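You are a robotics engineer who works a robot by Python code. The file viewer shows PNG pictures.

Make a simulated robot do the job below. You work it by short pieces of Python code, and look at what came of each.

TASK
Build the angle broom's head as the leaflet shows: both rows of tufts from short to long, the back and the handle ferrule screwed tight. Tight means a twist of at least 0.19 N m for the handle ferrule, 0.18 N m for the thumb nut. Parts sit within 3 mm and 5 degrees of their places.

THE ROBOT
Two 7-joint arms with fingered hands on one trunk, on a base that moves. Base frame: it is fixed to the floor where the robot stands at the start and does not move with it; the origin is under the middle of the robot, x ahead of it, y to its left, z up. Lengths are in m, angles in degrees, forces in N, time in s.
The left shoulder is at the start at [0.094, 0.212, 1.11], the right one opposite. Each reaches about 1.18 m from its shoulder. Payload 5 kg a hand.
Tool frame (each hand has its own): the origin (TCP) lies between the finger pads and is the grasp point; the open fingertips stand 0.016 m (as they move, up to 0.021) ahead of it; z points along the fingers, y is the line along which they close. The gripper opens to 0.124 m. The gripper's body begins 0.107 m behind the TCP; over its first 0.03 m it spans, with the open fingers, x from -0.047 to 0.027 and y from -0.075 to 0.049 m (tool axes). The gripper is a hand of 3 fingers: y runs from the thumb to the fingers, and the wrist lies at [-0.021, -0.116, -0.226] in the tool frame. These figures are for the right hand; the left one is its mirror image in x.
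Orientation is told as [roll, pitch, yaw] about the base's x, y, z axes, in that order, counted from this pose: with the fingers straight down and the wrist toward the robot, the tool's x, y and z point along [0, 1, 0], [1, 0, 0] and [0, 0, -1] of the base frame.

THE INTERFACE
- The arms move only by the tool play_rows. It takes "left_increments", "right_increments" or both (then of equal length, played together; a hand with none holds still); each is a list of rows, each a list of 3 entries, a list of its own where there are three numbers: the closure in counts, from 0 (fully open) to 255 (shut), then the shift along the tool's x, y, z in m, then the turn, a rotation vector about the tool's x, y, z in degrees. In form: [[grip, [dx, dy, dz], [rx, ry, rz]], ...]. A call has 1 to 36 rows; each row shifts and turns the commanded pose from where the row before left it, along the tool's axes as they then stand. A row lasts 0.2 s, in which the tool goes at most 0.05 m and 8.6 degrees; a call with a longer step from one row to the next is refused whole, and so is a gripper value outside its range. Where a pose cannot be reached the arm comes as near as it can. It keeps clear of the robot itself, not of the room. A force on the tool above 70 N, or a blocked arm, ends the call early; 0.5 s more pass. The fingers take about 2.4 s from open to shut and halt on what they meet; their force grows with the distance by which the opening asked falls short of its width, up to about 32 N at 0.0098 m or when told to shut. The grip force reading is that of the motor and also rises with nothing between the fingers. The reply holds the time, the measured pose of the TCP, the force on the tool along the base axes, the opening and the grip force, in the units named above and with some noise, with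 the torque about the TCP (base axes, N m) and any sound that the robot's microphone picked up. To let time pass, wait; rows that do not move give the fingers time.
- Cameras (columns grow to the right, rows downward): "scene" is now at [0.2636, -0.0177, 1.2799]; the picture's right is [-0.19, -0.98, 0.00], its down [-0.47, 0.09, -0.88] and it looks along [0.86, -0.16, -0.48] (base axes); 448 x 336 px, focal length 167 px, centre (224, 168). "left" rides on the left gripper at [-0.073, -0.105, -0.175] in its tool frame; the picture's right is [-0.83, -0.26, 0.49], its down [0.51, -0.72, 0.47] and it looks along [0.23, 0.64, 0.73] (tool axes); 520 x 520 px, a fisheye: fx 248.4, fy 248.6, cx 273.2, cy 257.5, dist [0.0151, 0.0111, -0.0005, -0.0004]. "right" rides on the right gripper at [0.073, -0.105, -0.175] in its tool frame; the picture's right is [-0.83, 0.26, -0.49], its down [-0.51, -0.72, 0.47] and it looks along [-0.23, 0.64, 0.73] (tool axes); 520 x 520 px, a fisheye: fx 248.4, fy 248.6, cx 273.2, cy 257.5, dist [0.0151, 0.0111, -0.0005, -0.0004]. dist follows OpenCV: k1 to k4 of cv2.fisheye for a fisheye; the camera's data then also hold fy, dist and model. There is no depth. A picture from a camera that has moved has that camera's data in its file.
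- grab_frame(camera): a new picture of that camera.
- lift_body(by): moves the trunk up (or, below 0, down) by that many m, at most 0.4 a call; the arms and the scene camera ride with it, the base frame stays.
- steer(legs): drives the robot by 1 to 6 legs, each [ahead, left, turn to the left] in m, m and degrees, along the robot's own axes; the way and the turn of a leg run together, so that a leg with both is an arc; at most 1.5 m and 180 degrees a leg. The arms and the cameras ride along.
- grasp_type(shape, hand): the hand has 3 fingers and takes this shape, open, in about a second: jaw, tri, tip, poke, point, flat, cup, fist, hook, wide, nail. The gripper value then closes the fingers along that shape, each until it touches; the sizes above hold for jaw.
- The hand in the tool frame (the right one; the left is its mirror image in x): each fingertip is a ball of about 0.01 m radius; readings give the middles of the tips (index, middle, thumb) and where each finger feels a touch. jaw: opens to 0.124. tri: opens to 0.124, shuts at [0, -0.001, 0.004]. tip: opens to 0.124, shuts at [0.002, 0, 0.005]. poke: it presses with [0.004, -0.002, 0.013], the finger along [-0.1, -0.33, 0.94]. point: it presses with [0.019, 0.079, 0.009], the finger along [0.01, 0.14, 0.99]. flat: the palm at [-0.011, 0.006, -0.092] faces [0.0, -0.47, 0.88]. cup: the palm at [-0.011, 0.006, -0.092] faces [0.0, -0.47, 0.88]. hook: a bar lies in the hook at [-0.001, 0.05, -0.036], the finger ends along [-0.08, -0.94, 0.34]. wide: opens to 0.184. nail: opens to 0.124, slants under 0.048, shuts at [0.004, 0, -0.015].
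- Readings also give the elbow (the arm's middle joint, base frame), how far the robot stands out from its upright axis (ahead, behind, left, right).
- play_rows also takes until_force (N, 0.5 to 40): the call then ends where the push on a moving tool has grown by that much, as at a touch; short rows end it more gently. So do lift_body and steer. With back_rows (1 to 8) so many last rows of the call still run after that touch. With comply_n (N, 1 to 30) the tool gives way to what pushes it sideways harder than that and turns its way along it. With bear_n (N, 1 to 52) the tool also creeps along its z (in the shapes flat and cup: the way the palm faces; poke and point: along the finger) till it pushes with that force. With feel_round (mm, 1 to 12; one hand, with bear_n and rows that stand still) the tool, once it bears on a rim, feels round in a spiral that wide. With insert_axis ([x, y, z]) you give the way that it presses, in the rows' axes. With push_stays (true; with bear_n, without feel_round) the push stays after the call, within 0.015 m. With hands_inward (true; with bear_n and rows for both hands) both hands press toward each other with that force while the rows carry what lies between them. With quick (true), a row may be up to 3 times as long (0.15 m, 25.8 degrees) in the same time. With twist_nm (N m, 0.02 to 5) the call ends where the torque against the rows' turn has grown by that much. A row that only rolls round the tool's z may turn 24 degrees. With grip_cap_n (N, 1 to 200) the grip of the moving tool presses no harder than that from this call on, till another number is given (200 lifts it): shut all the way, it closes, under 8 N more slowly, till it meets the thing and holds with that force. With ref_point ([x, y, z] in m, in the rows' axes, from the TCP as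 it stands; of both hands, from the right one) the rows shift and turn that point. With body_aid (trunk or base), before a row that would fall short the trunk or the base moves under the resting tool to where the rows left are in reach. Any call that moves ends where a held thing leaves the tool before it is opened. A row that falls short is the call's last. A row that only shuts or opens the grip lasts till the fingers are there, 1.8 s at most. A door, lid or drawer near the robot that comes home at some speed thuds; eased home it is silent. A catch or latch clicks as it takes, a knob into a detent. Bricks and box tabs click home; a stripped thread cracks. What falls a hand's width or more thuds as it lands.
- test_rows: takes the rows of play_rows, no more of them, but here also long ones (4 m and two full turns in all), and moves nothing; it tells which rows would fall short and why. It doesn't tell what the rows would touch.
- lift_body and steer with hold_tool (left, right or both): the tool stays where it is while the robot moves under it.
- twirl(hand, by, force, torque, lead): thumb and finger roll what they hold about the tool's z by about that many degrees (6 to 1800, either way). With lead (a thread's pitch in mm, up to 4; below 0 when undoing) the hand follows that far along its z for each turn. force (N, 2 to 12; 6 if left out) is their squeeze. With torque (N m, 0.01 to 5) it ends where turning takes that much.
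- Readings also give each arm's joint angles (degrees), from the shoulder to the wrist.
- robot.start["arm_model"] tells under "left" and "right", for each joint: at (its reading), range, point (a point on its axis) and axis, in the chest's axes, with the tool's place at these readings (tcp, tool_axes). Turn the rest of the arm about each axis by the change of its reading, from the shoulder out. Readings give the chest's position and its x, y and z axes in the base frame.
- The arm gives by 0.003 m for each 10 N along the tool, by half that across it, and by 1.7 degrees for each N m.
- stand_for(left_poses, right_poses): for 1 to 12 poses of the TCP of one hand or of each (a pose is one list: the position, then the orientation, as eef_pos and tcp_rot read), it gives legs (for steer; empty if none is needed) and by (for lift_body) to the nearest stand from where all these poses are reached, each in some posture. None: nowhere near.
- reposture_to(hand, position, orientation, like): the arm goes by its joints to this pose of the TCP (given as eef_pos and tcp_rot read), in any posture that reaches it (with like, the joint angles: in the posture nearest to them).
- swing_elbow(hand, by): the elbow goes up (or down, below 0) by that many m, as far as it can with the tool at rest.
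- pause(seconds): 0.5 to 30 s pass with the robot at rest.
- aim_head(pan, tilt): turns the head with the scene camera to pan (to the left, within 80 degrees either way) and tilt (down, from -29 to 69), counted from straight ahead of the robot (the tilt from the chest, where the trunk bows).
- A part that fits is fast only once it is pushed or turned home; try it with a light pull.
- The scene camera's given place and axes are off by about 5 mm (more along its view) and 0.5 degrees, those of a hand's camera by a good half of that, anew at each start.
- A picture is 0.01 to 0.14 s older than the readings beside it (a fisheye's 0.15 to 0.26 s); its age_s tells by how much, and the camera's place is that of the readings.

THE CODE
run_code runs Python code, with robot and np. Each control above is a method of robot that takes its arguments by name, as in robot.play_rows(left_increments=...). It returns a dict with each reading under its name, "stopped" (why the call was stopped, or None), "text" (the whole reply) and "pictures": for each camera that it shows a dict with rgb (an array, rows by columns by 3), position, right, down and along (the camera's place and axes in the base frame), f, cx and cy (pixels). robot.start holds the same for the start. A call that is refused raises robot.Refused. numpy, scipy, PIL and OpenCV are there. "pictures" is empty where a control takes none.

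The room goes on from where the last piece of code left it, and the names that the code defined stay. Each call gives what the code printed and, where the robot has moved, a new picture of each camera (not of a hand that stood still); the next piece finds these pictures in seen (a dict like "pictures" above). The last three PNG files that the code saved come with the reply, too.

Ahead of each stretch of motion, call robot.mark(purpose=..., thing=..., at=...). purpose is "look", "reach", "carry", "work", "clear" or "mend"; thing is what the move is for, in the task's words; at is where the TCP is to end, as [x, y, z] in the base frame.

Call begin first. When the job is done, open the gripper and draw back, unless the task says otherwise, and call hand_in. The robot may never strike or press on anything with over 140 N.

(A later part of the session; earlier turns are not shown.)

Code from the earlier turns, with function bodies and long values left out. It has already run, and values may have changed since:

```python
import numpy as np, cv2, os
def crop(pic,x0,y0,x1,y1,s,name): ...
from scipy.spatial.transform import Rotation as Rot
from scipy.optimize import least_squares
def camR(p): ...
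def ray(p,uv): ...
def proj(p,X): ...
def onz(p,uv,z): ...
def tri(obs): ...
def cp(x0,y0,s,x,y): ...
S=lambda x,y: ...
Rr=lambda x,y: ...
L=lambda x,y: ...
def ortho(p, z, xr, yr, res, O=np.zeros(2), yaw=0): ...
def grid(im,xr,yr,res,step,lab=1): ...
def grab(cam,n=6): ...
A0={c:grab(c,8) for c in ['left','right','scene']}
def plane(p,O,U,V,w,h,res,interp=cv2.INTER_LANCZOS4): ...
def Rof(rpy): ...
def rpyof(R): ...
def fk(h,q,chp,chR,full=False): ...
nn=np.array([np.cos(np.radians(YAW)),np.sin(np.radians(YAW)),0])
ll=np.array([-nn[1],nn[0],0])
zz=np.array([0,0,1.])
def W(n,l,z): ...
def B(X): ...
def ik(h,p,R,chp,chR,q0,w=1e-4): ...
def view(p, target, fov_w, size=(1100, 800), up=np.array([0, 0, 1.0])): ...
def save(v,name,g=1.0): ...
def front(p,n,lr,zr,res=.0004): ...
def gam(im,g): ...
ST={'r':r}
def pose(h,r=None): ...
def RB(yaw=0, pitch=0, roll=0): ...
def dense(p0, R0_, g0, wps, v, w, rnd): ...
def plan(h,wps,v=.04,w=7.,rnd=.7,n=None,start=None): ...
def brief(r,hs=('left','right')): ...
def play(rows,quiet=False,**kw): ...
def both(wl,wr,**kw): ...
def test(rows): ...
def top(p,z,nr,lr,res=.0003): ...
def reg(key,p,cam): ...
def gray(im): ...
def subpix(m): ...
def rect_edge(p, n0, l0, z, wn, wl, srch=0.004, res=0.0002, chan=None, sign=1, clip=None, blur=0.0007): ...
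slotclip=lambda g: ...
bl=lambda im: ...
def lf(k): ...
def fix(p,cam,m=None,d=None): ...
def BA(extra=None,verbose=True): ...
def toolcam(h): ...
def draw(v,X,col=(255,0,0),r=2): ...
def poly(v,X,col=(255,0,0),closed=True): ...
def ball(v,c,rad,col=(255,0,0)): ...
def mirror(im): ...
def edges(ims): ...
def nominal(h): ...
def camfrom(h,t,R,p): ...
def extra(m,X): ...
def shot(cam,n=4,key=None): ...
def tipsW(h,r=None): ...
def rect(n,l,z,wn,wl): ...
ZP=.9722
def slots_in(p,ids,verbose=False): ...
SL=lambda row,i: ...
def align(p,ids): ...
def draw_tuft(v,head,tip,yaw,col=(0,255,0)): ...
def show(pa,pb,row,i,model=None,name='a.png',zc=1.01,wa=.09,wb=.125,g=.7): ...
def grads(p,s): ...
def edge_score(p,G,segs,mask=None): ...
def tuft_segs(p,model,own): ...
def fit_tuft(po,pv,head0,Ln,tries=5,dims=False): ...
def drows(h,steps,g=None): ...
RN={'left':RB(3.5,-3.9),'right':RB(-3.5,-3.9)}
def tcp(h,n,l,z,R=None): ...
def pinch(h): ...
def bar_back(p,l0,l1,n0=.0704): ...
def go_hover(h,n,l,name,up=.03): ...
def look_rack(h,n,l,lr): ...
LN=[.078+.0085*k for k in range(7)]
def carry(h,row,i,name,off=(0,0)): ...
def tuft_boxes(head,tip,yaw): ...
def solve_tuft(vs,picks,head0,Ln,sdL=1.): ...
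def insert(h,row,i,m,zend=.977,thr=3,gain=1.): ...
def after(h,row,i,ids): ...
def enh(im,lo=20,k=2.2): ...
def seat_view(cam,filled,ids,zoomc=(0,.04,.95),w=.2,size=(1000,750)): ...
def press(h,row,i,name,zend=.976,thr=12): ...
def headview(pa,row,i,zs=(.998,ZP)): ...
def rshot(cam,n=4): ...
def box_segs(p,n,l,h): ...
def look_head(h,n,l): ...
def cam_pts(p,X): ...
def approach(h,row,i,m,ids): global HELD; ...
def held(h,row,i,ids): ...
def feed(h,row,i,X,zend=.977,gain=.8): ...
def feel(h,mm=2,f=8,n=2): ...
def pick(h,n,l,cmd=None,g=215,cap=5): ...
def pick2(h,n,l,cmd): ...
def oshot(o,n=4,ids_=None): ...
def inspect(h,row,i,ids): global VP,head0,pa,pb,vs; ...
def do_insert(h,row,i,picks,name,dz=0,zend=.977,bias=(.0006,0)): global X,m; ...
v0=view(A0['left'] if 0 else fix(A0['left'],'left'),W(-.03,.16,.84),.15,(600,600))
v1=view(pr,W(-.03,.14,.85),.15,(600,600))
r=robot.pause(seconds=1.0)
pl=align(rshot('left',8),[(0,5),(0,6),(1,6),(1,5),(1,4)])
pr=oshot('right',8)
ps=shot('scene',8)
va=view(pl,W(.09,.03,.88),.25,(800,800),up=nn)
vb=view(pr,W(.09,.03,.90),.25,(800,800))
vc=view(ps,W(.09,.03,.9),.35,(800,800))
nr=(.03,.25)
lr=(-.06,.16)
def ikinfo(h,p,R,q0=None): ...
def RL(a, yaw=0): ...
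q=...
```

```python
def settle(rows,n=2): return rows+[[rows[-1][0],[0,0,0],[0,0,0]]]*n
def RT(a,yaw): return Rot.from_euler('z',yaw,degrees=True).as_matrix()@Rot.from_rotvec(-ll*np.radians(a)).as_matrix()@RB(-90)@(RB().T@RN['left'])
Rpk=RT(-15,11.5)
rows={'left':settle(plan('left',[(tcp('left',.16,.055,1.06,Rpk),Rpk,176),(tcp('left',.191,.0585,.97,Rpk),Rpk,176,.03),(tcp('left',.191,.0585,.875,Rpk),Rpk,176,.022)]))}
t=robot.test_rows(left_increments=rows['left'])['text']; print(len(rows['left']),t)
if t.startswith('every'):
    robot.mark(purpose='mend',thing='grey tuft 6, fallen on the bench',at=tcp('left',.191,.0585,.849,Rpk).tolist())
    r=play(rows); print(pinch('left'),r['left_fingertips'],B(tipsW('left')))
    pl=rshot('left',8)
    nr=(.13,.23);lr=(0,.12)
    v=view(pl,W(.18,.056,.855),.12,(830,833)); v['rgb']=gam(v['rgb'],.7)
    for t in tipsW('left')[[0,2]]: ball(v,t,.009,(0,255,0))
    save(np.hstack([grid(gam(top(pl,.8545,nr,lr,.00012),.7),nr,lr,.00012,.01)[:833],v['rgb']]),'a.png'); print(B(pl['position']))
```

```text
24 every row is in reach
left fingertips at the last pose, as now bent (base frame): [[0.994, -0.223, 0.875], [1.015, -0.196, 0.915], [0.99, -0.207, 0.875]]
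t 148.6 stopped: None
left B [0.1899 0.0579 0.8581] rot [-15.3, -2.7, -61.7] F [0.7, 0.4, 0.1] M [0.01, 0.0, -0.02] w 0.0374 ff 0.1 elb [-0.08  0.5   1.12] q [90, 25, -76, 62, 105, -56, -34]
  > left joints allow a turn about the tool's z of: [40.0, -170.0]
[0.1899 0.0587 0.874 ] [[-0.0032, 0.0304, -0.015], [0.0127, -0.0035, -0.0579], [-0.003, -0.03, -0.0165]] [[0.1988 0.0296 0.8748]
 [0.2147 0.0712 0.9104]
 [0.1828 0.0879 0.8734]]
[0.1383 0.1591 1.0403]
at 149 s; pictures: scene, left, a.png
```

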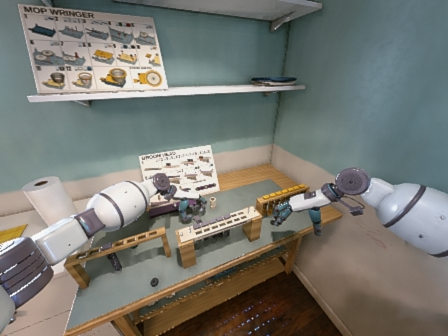

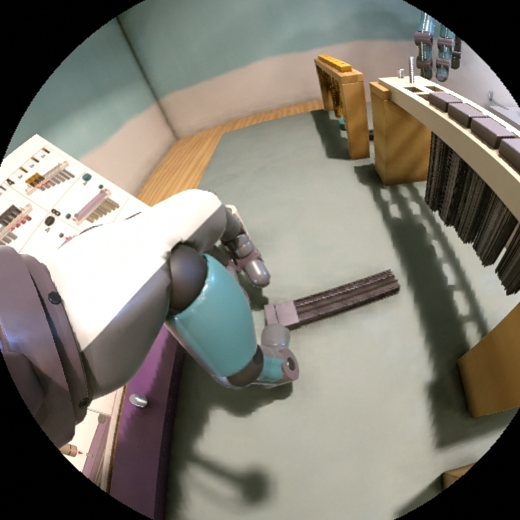

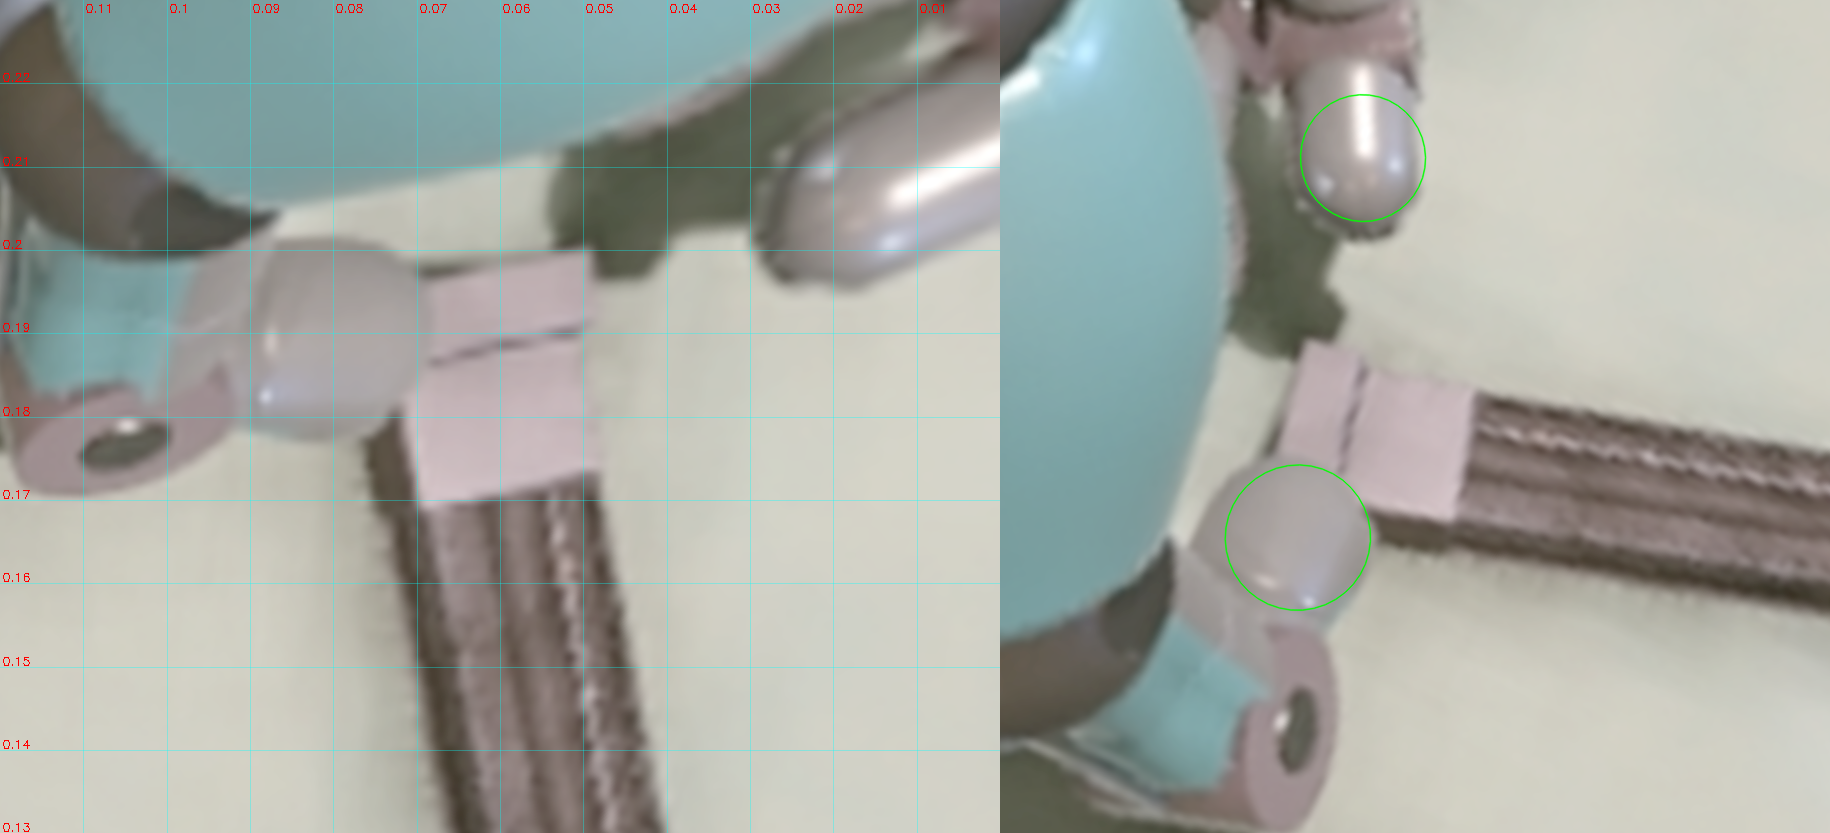

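```python
R2=Rot.from_euler('z',-4,degrees=True).as_matrix()@pose('left')[1]
r=play({'left':settle(plan('left',[(tcp('left',.194,.0594,.862,R2),R2,176,.01),(tcp('left',.194,.0594,.852,R2),R2,176,.006)],rnd=.4),1)}); b=pinch('left'); print(b)
d=.6*(np.array([.194,.0594])-b[:2])
r=play({'left':drows('left',[(d[0],d[1],-.003)]+[(0,0,-.002)]*6)},until_force=2.5); print(pinch('left'))
pl=rshot('left',6); v=view(pl,W(.185,.058,.845),.10,(830,833)); v['rgb']=gam(v['rgb'],.7)
for t in tipsW('left')[[0,2]]: ball(v,t,.009,(0,255,0))
save(np.hstack([grid(gam(top(pl,.849,nr,lr,.00012),.7),nr,lr,.00012,.01)[:833],v['rgb']]),'a.png'); print(B(tipsW('left')))
```

```text
t 150.0 stopped: None
left B [0.1977 0.0611 0.8356] rot [-15.3, -2.9, -65.7] F [0.2, 0.1, 0.2] M [-0.01, 0.01, 0.0] w 0.0374 ff 0.1 elb [-0.09  0.48  1.11] q [88, 23, -75, 56, 106, -59, -42]
  > left joints allow a turn about the tool's z of: [30.0, -170.0]
[0.1978 0.0619 0.8515]
t 151.7 stopped: stopped in row 6 (left hand): the force on the tool changed by as much as was asked; the commanded pose now lies on the row's line, as far along as the tool got
left B [0.1946 0.0582 0.8292] rot [-15.2, -2.8, -65.8] F [0.6, 0.7, 1.1] M [0.02, -0.03, -0.01] w 0.039 ff 0.1 elb [-0.08  0.48  1.11] q [88, 22, -74, 56, 106, -59, -42]
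  > left_touch: [-, -, [0.0035, -0.0319, -0.0065]]
  > left joints allow a turn about the tool's z of: [30.0, -170.0]
  > stopped in row 6 (left hand): the force on the tool changed by as much as was asked; the commanded pose now lies on the row's line, as far along as the tool got
[0.1946 0.059  0.8451]
[[0.2009 0.0293 0.8461]
 [0.2202 0.0697 0.8815]
 [0.1905 0.0893 0.8437]]
at 152 s; pictures: scene, left, a.png
```

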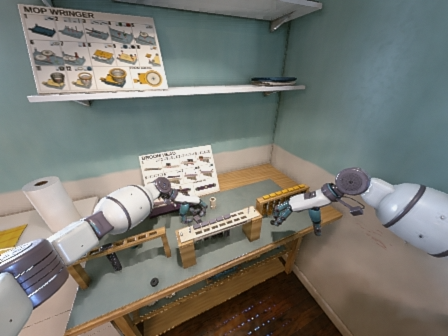

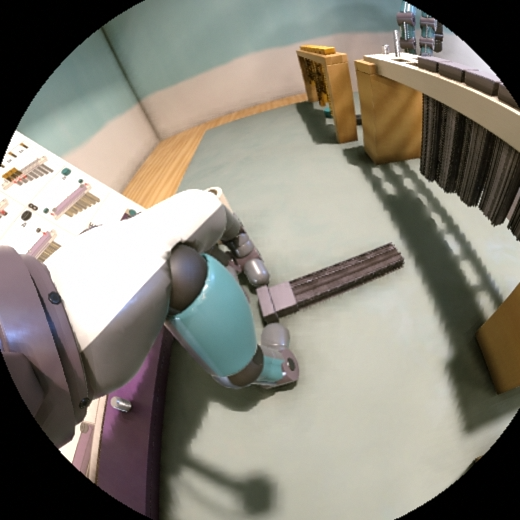

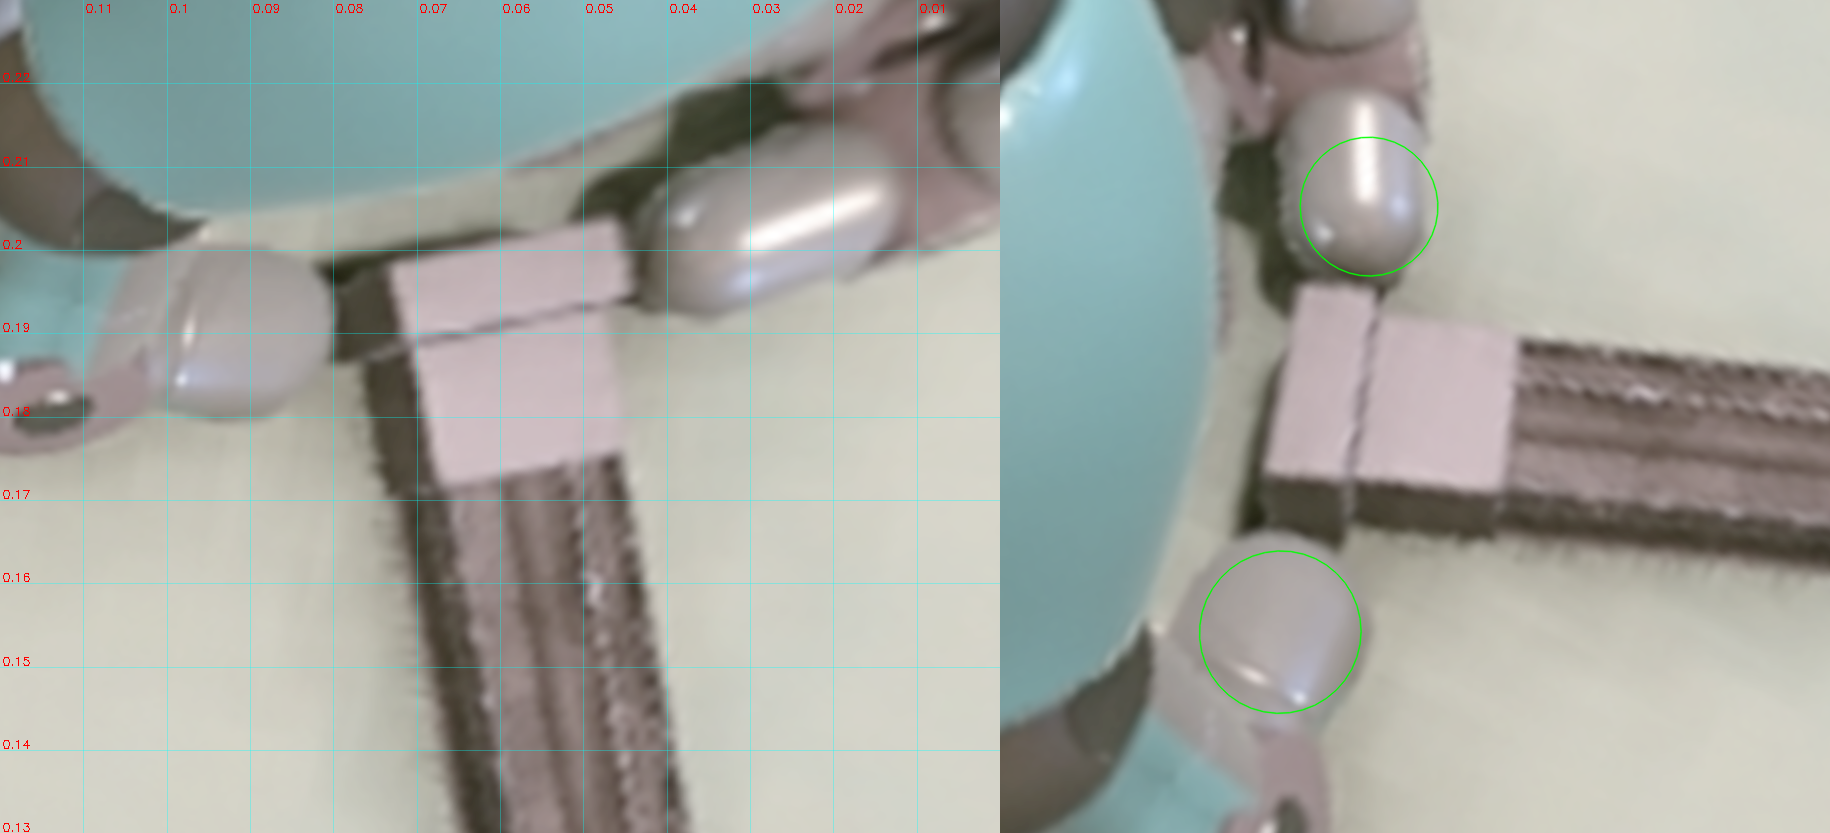

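```python
r=play({'left':[[255,[0,0,0],[0,0,0]]]},grip_cap_n=8,bear_n=2); print(r['left_fingertips'])
if r['left_grip_width']>.02:
    b=pinch('left'); Ra=pose('left')[1]; Rb=RT(-5,5); Rc=RT(20,0)
    rows={'left':settle(plan('left',[(tcp('left',b[0],b[1],b[2]+.02,Ra),Ra,255,.008),(tcp('left',b[0]-.005,b[1],.93,Rb),Rb,255,.018),(tcp('left',.18,.05,1.0,Rc),Rc,255,.02)],w=5))}
    r=play(rows); print(pinch('left'))
    pl=rshot('left',6); pr=oshot('right',6); c=W(*pinch('left'))-[0,0,.04]
    va=view(pl,c,.22,(800,800)); vb=view(pr,c,.28,(800,800)); save(np.hstack([va['rgb'],vb['rgb']]),'a.png',.8)
```

```text
t 153.8 stopped: None
left B [0.1922 0.0587 0.8267] rot [-15.2, -2.8, -65.7] F [-0.8, 0.3, 4.1] M [0.05, 0.03, -0.03] w 0.0229 ff 7.9 elb [-0.09  0.48  1.11] q [88, 22, -74, 56, 106, -59, -42]
  > left_touch: [[-0.005, 0.0131, -0.0153], -, [-0.0017, -0.0176, -0.0137]]
  > left joints allow a turn about the tool's z of: [30.0, -170.0]
[[-0.0048, 0.0202, -0.0148], [0.0138, -0.005, -0.0673], [-0.0036, -0.023, -0.0172]]
t 157.3 stopped: None
left B [0.1899 0.049  0.9867] rot [20.3, -5.1, -75.6] F [0.1, -0.2, -0.3] M [0.02, 0.02, -0.01] w 0.0219 ff 8.3 elb [-0.08  0.57  1.19] q [98, 34, -80, 90, 77, -46, -27]
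  > left_touch: [[-0.0049, 0.0134, -0.0135], -, [-0.0014, -0.0143, -0.0141]]
  > left joints allow a turn about the tool's z of: [150.0, -170.0]
[0.1808 0.0498 0.9997]
at 157 s; pictures: scene, left, a.png
```

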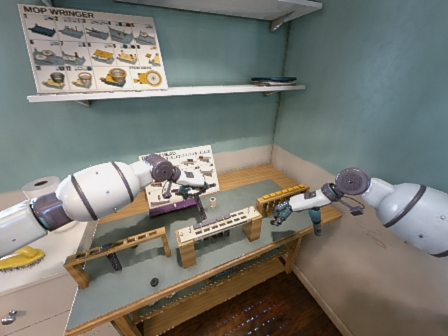

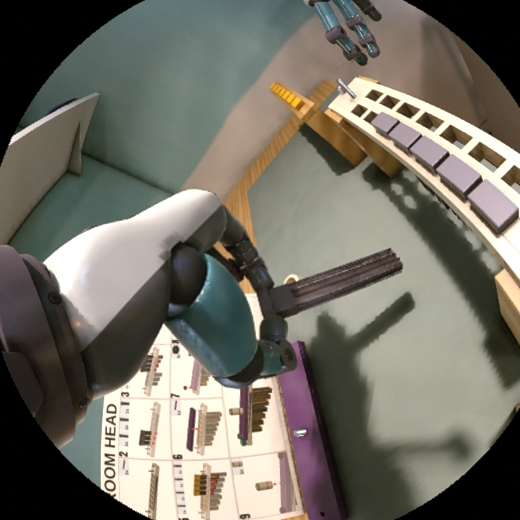

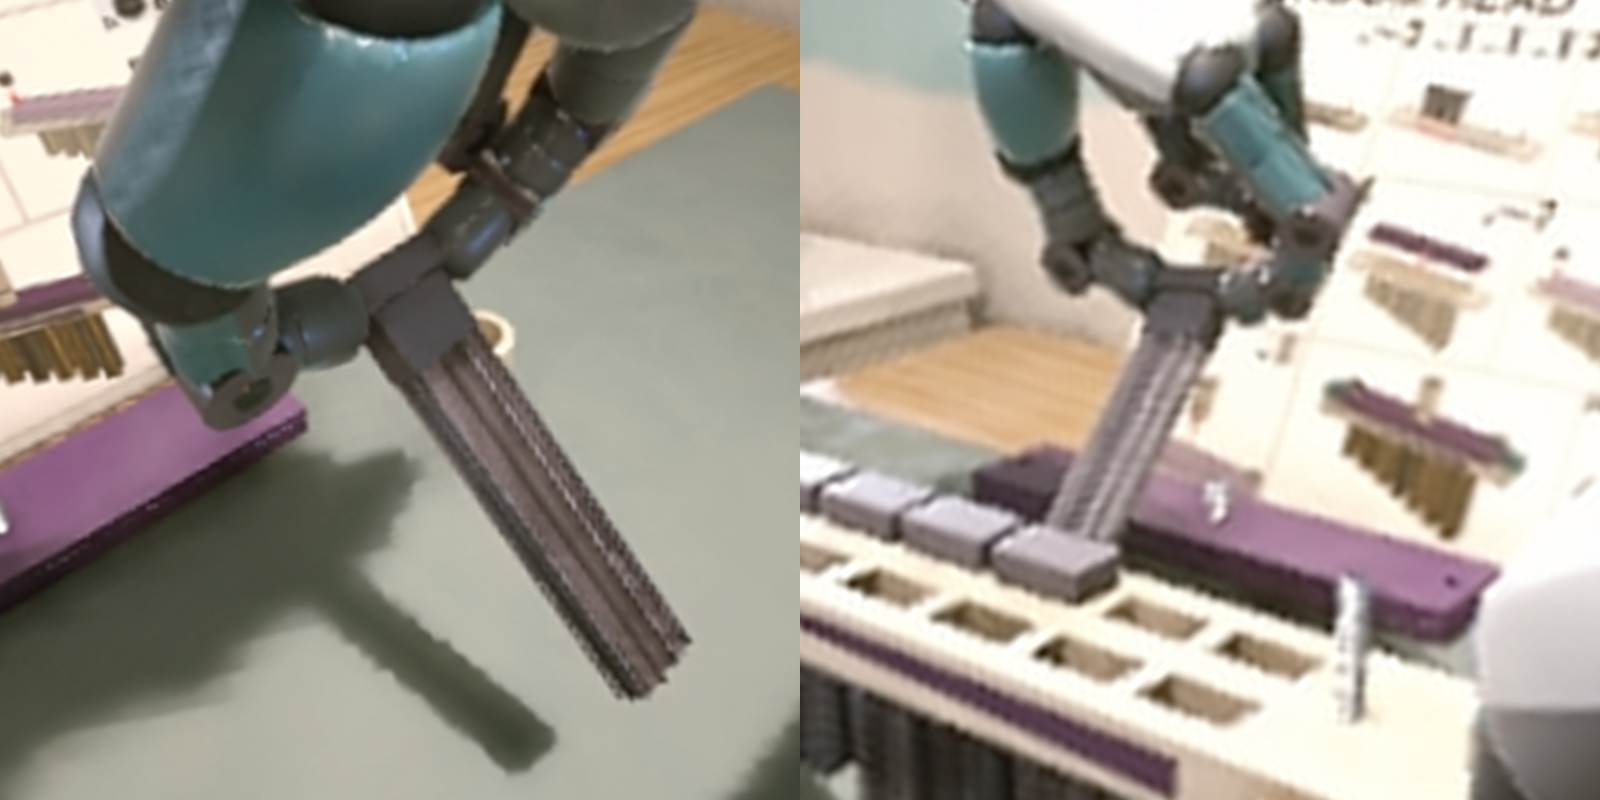

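```python
def axis2(va,a1,a2,vb,b1,b2):
    na=np.cross(ray(va,a1),ray(va,a2)); nb=np.cross(ray(vb,b1),ray(vb,b2)); na/=np.linalg.norm(na); nb/=np.linalg.norm(nb)
    d=np.cross(na,nb); print('plane angle',np.degrees(np.arcsin(np.linalg.norm(d))).round(1)); d/=np.linalg.norm(d)
    def pt(u): r_=ray(va,u); return va['position']+r_*((vb['position']-va['position'])@nb/(r_@nb))
    P1,P2=pt(a1),pt(a2); return P1,P2
P1,P2=axis2(va,(395,285),(655,668),vb,(387,295),(291,530)); print(B(P1),B(P2),np.linalg.norm(P1-P2))
t,R=pose('left'); print('tool',R.T@(P1-t),R.T@(P2-t)); a=(P1-P2)/np.linalg.norm(P1-P2); print(B(a+W(0,0,0)),R.T@a)
# own camera alone: tip in the plane tool y = 0
r_=ray(va,(655,668)); yv=R[:,1]; P3=va['position']+r_*((t-va['position'])@yv/(r_@yv)); print(R.T@(P3-t),np.linalg.norm(P3-W(*pinch('left'))))
```

```text
plane angle 69.7
[0.1793 0.0527 1.0005] [0.094  0.0387 0.9178] 0.11966628048481205
tool [-0.0049 -0.0029 -0.0169] [-0.1143  0.0008  0.0315]
[0.7131 0.1173 0.6911] [ 0.914  -0.0305 -0.4047]
[-0.1139 -0.      0.03  ] 0.11894211721323819
at 157 s; pictures: none, as the robot has not moved
```

```python
a_t=R.T@a; Rg=Rof([-15.2,-2.8,-65.7]); e_t=Rg.T@(Rot.from_euler('z',11,degrees=True).apply(-ll)); e_t-=a_t*(e_t@a_t); e_t/=np.linalg.norm(e_t); print(e_t)
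Ru=np.array([zz,-ll,np.cross(zz,-ll)]).T@np.array([a_t,e_t,np.cross(a_t,e_t)]); print(rpyof(Ru))
n6,l6=SL(0,5)
rows={'left':settle(plan('left',[(tcp('left',.14,.02,1.125,Ru),Ru,255,.03),(tcp('left',n6+.01,l6+.008,1.125,Ru),Ru,255,.03),(tcp('left',n6,l6,1.118,Ru),Ru,255,.015),(tcp('left',n6,l6,1.105,Ru),Ru,255,.008)],w=6))}
t_=robot.test_rows(left_increments=rows['left'])['text']; print(len(rows['left']),t_)
if t_.startswith('every'):
    robot.mark(purpose='mend',thing='grey tuft 6',at=tcp('left',n6,l6,.993,Ru).tolist())
    r=play(rows); print(pinch('left'))
    p=rshot('left',6); pb=oshot('right',6); ids=[(0,6),(1,6),(1,5),(1,4),(1,3)]
    slots_in(p,ids,True); slots_in(pb,ids,True)
    pa=p; VP=dict(zc=1.045,wa=.15,wb=.165); vs=show(pa,pb,0,5,None,**VP)
```

```text
[0.0465 0.9985 0.0297]
[ 66.1179   1.7505 -80.2353]
20 every row is in reach
left fingertips at the last pose, as now bent (base frame): [[0.849, -0.394, 1.102], [0.801, -0.38, 1.143], [0.839, -0.352, 1.106]]
t 161.4 stopped: None
left B [ 0.0274 -0.0643  1.1038] rot [66.0, 2.1, -80.2] F [0.2, -0.8, -0.2] M [-0.01, -0.01, 0.0] w 0.0216 ff 8.2 elb [-0.07  0.48  1.17] q [96, 24, -83, 120, 12, -70, -3]
  > left_touch: [[-0.0051, 0.0132, -0.014], -, [-0.0027, -0.0152, -0.0152]]
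  > left joints allow a turn about the tool's z of: [230.0, -180.0]
[ 0.0118 -0.0637  1.1064]
[[ 3.6  2.6]
 [-3.5 -1.8]]
[[-1.3  0.9  0.6  1.5 -2.2]
 [ 0.9  0.6 -0.7 -2.1 -0. ]]
at 161 s; pictures: scene, left, a.png
```

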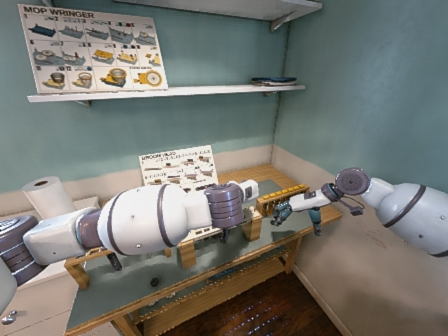

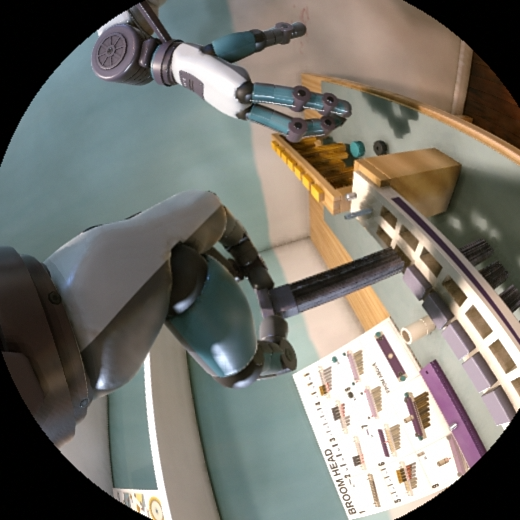

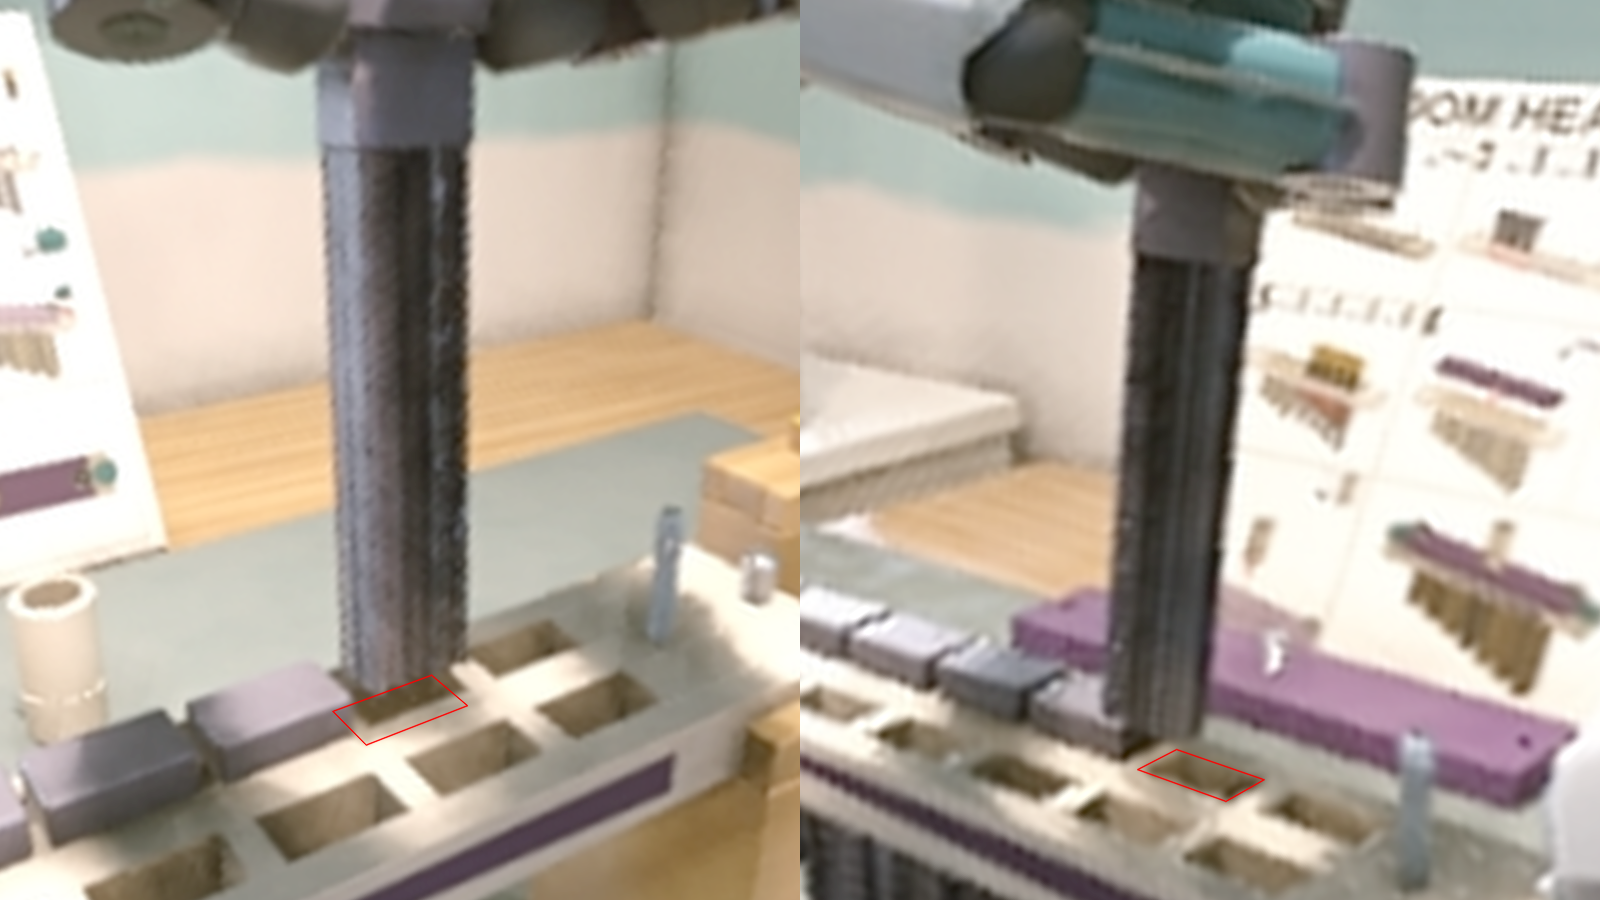

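```python
def align_pts(p,v,pts,rot=False):
    uv=np.array([proj(p,p['position']+ray(v,u)) for _,u in pts]); X=np.array([x for x,_ in pts])
    f=lambda d:np.concatenate([(proj(dict(p,position=p['position']+d*1e-3),X)-uv).ravel()/.6,d/3])
    o=least_squares(f,np.zeros(3)); print('cam shift',B(o.x+W(0,0,0)).round(1),'rms',np.sqrt(np.mean(o.fun[:-3]**2)).round(2)); return dict(p,position=p['position']+o.x*1e-3)
cs=lambda row,i:rect(*SL(row,i),ZP,.0133,.0245)
pts=list(zip(cs(1,5),[(408,763),(510,724),(543,753),(440,797)]))+list(zip(cs(1,4),[(259,820),(371,776),(406,808),(288,857)]))+list(zip(cs(1,6),[(539,712),(620,675),(657,701),(572,738)]))
pa=align_pts(p,vs[0],pts); va=dict(vs[0],position=pa['position']); vb=vs[1]
P1,P2=axis2(va,(395,100),(403,672),vb,(394,230),(356,720)); print(B(P1),B(P2),SL(0,5))
a=(P1-P2)/np.linalg.norm(P1-P2); hd=P2+a*LN[5]
_=show(pa,pb,0,5,(B(hd),B(P2),0),**VP)
```

```text
cam shift [-3.5  3.3 -0.3] rms 1.41
plane angle 70.9
[ 0.0142 -0.06    1.0924] [ 0.0054 -0.0562  0.9841] (0.01365, -0.061799999999999994)
at 161 s; pictures: a.png
```

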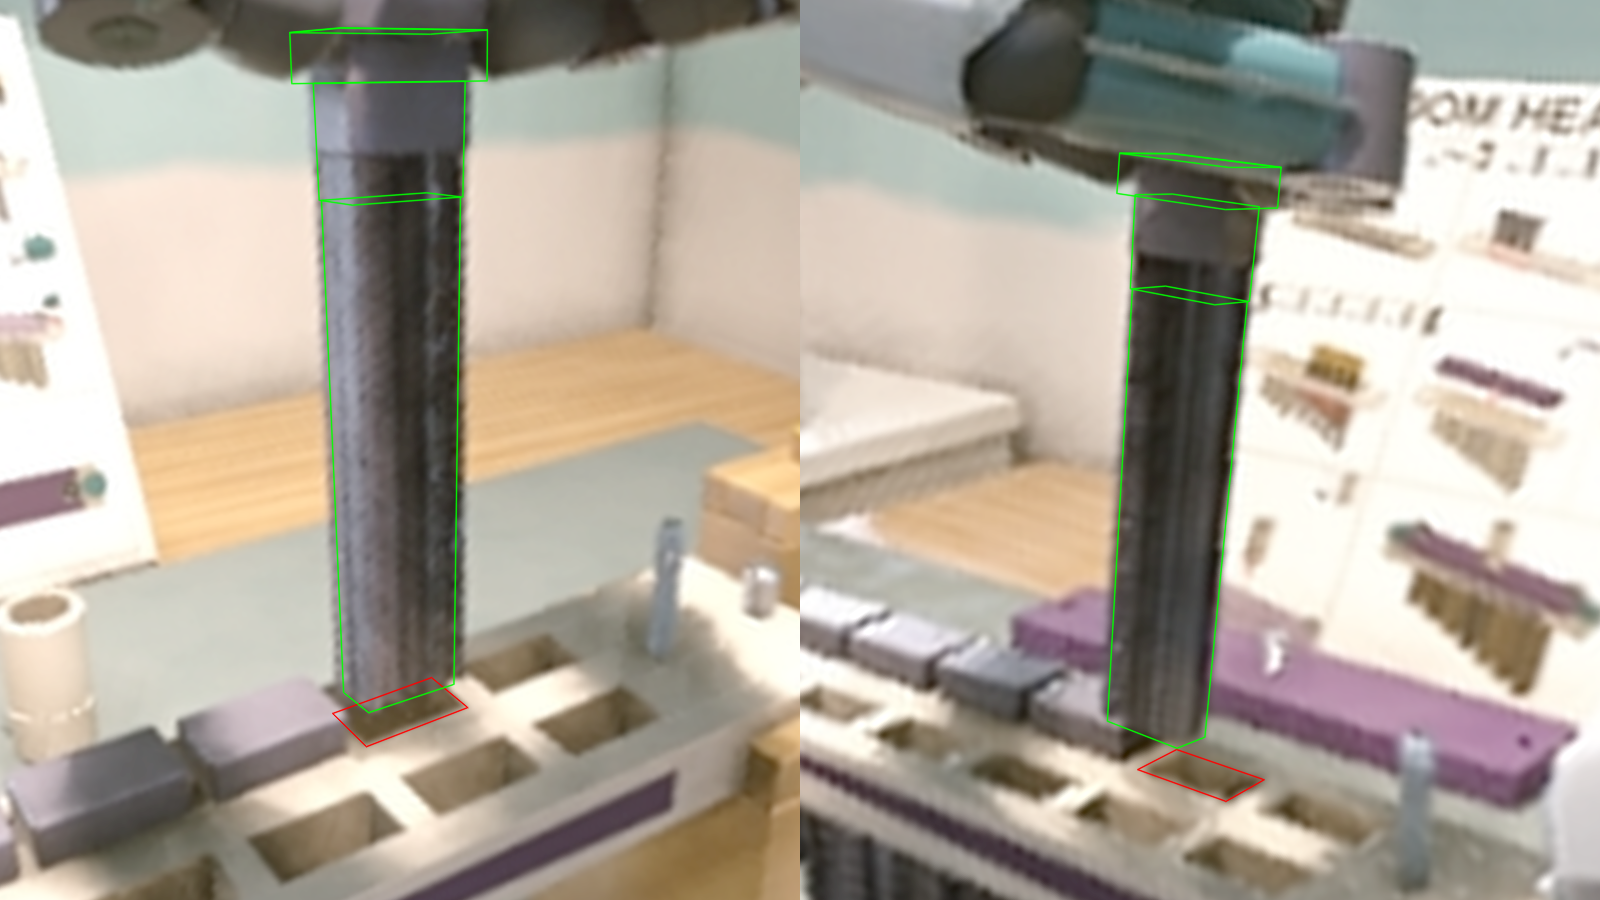

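```python
def straighten(h,P1,P2,shift,tgt):
    # P1,P2 in the aligned frame; shift = aligned minus reading frame
    t,R=pose(h); a=(P1-P2)/np.linalg.norm(P1-P2); dR=Rot.from_rotvec(np.cross(a,zz))
    t2=tgt-shift+dR.apply(t-(P2-shift)); print('turn',np.degrees(B(dR.as_rotvec()+W(0,0,0))).round(1),'move',((B(t2)-B(t))*1000).round(1))
    rows=[];Rp=R;pp=t
    for u,w in [(.4,.1),(.8,.3),(1,.65),(1,1)]:
        Rj=Rot.from_rotvec(dR.as_rotvec()*u).as_matrix()@R; pj=t+(t2-t)*[u,u,w]
        rows.append([255,(Rp.T@(pj-pp)).tolist(),np.degrees(Rot.from_matrix(Rp.T@Rj).as_rotvec()).tolist()]); Rp=Rj;pp=pj
    return play({h:settle(rows,1)})
shift=pa['position']-p['position']; sh0=shift.copy()
r=straighten('left',P1,P2,np.zeros(3),W(*SL(0,5),ZP+.004))
p=rshot('left',6); pa=dict(p,position=p['position']+sh0); pb=oshot('right',6); VP=dict(zc=1.02,wa=.11,wb=.13); vs=show(pa,pb,0,5,None,**VP)
```

```text
turn [-2.  -4.6  0. ] move [-1.5 -1.3 -6.3]
t 162.5 stopped: None
left B [ 0.0282 -0.0658  1.0947] rot [70.6, 0.3, -80.2] F [-0.1, 0.4, -1.1] M [-0.02, -0.02, 0.0] w 0.0216 ff 7.9 elb [-0.07  0.48  1.15] q [94, 24, -85, 121, 4, -70, -1]
  > left_touch: [[-0.0049, 0.0124, -0.0139], -, [-0.0027, -0.0145, -0.0161]]
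  > left joints allow a turn about the tool's z of: [210.0, -190.0]
at 163 s; pictures: scene, left, a.png
```

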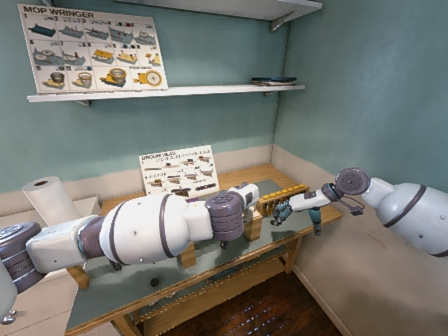

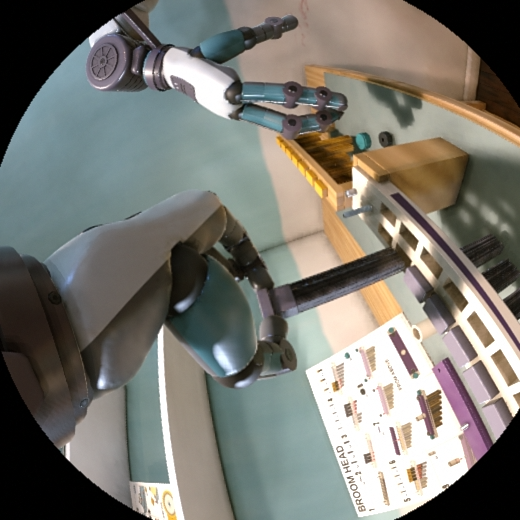

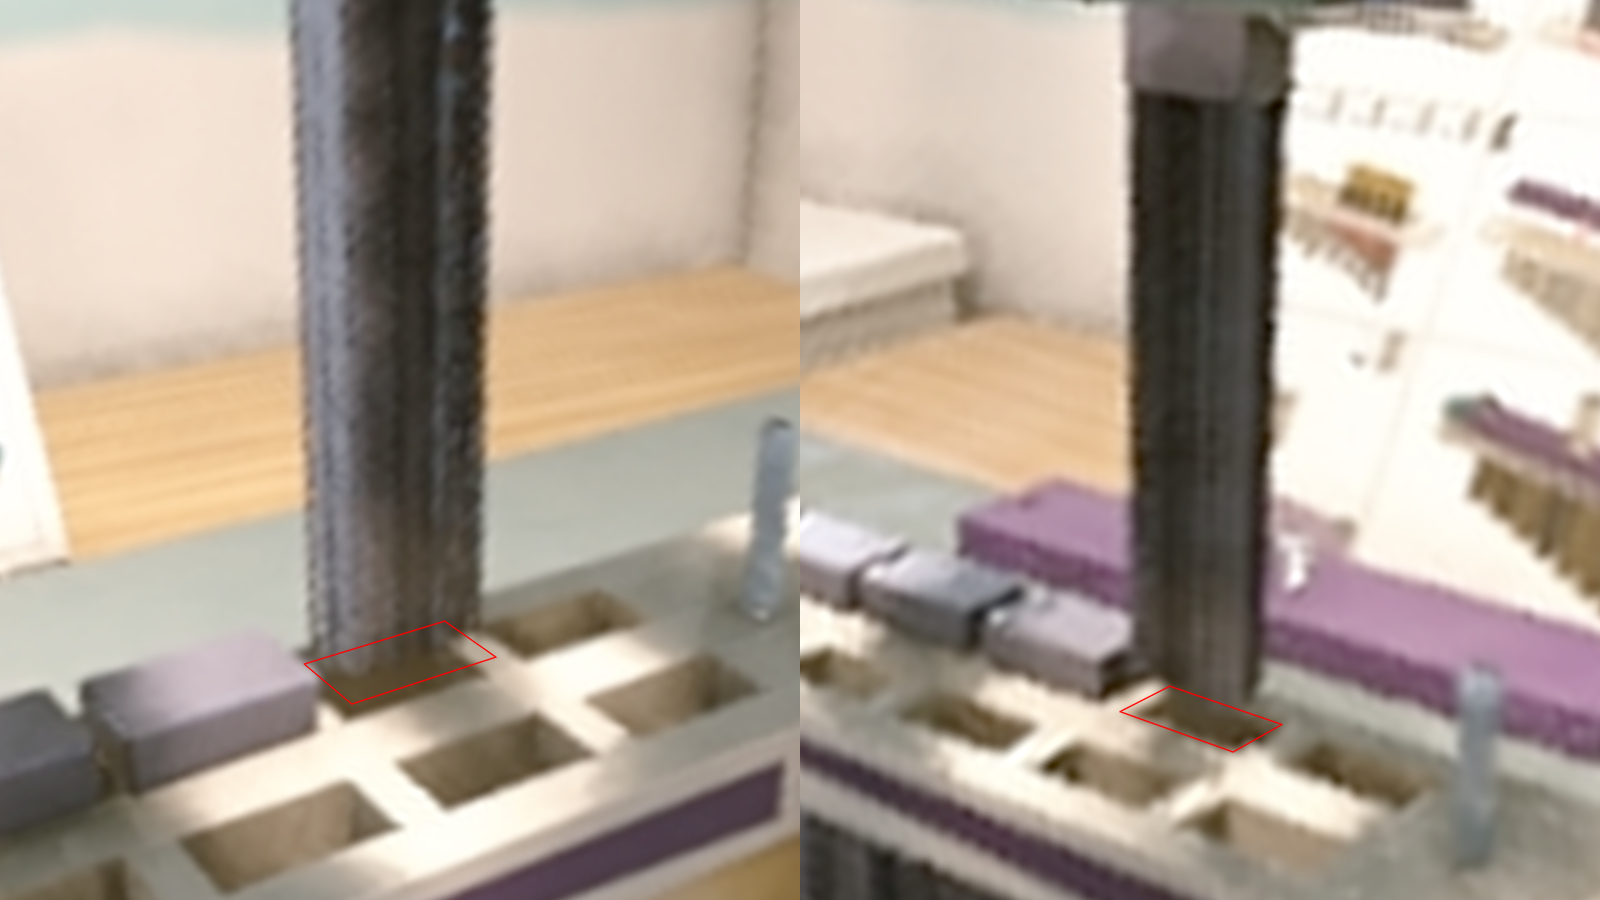

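```python
pts=list(zip(cs(1,5),[(397,765),(540,712),(592,750),(445,811)]))+list(zip(cs(1,4),[(183,838),(350,780),(402,826),(226,892)]))+list(zip(cs(1,6),[(584,700),(708,655),(762,688),(633,738)]))
pa2=align_pts(pa,vs[0],pts); va=dict(vs[0],position=pa2['position']); vb=vs[1]
print((proj(vb,np.array(cs(1,5)))+[800,0]).round(),(proj(vb,np.array(cs(0,6)))+[800,0]).round())
P1,P2=axis2(va,(393,20),(396,655),vb,(405,110),(398,680)); print((B(P1)-[*SL(0,5),ZP])*1000,(B(P2)-[*SL(0,5),ZP])*1000,pinch('left'))
```

```text
cam shift [-1.1 -0.2  3.6] rms 0.91
[[1073.  735.]
 [1187.  777.]
 [1133.  807.]
 [1018.  763.]] [[1312.  735.]
 [1436.  777.]
 [1388.  808.]
 [1263.  763.]]
plane angle 71.1
[ 0.7157 -0.2763 93.749 ] [-0.4432  0.1158  4.2493] [ 0.0124 -0.0651  1.096 ]
at 163 s; pictures: none, as the robot has not moved
```

```python
brief(ST['r'],('right',))
pb=oshot('right',10); slots_in(pb,[(1,i) for i in range(7)]+[(0,6)],True)
v=view(pb,W(0,-.05,.975),.14,(1300,800)); v['rgb']=gam(v['rgb'],.9)
for row,i in [(1,k) for k in range(7)]+[(0,5),(0,6)]: draw(v,cs(row,i),r=3)
draw(v,[W(.001,-.124,ZP)],r=3)
save(v,'a.png')
```

```text
t 162.5 stopped: None
right B [-0.1316 -0.2588  0.9669] rot [0.1, -0.1, 57.1] F [0.1, -0.5, -0.1] M [-0.04, -0.05, -0.01] w 0.1238 ff 0.1 elb [-0.62 -0.44  1.12] q [40, 69, -16, 114, 91, -68, -31]
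  > left_touch: [[-0.0049, 0.0124, -0.0139], -, [-0.0027, -0.0145, -0.0161]]
  > left joints allow a turn about the tool's z of: [210.0, -190.0]
[[-1.6 -1.4 -1.4 -2.3  0.8 -1.9  0.2 -1.4]
 [ 0.3 -0.2 -0.9 -0.3 -2.2 -1.  -0.6  0.8]]
at 163 s; pictures: a.png
```

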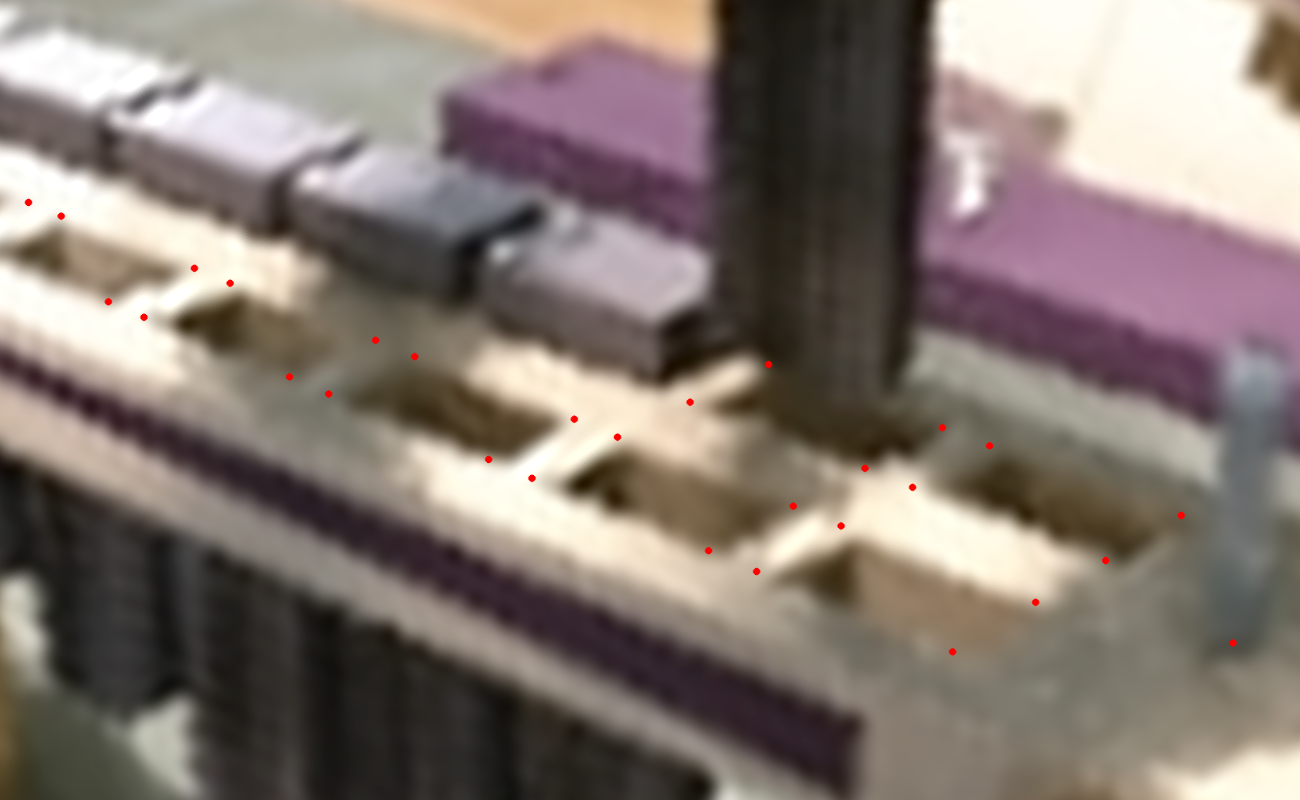

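```python
steps=[(.0014,-.0003,-.002)]+[(0,0,-.005)]*18+[(0,0,-.0025)]*6
r=play({'left':drows('left',steps)},until_force=3); print(pinch('left'))
p=rshot('left',6); pa=dict(p,position=p['position']+sh0); pb=oshot('right',6); vs=show(pa,pb,0,5,None,zc=1.0,wa=.16,wb=.16)
```

```text
t 168.2 stopped: stopped in row 25 (left hand): the force on the tool changed by as much as was asked; the commanded pose now lies on the row's line, as far along as the tool got
left B [ 0.028  -0.065   0.9926] rot [70.6, 0.2, -80.2] F [-0.3, -0.3, 0.1] M [-0.03, 0.03, 0.03] w 0.0216 ff 8.2 elb [-0.09  0.49  1.09] q [87, 24, -90, 116, -8, -65, 3]
  > left_touch: [[-0.0057, 0.0127, -0.0147], -, [-0.002, -0.0153, -0.0158]]
  > left joints allow a turn about the tool's z of: [200.0, -210.0]
  > stopped in row 25 (left hand): the force on the tool changed by as much as was asked; the commanded pose now lies on the row's line, as far along as the tool got
[ 0.0122 -0.0643  0.9939]
at 168 s; pictures: scene, left, a.png
```

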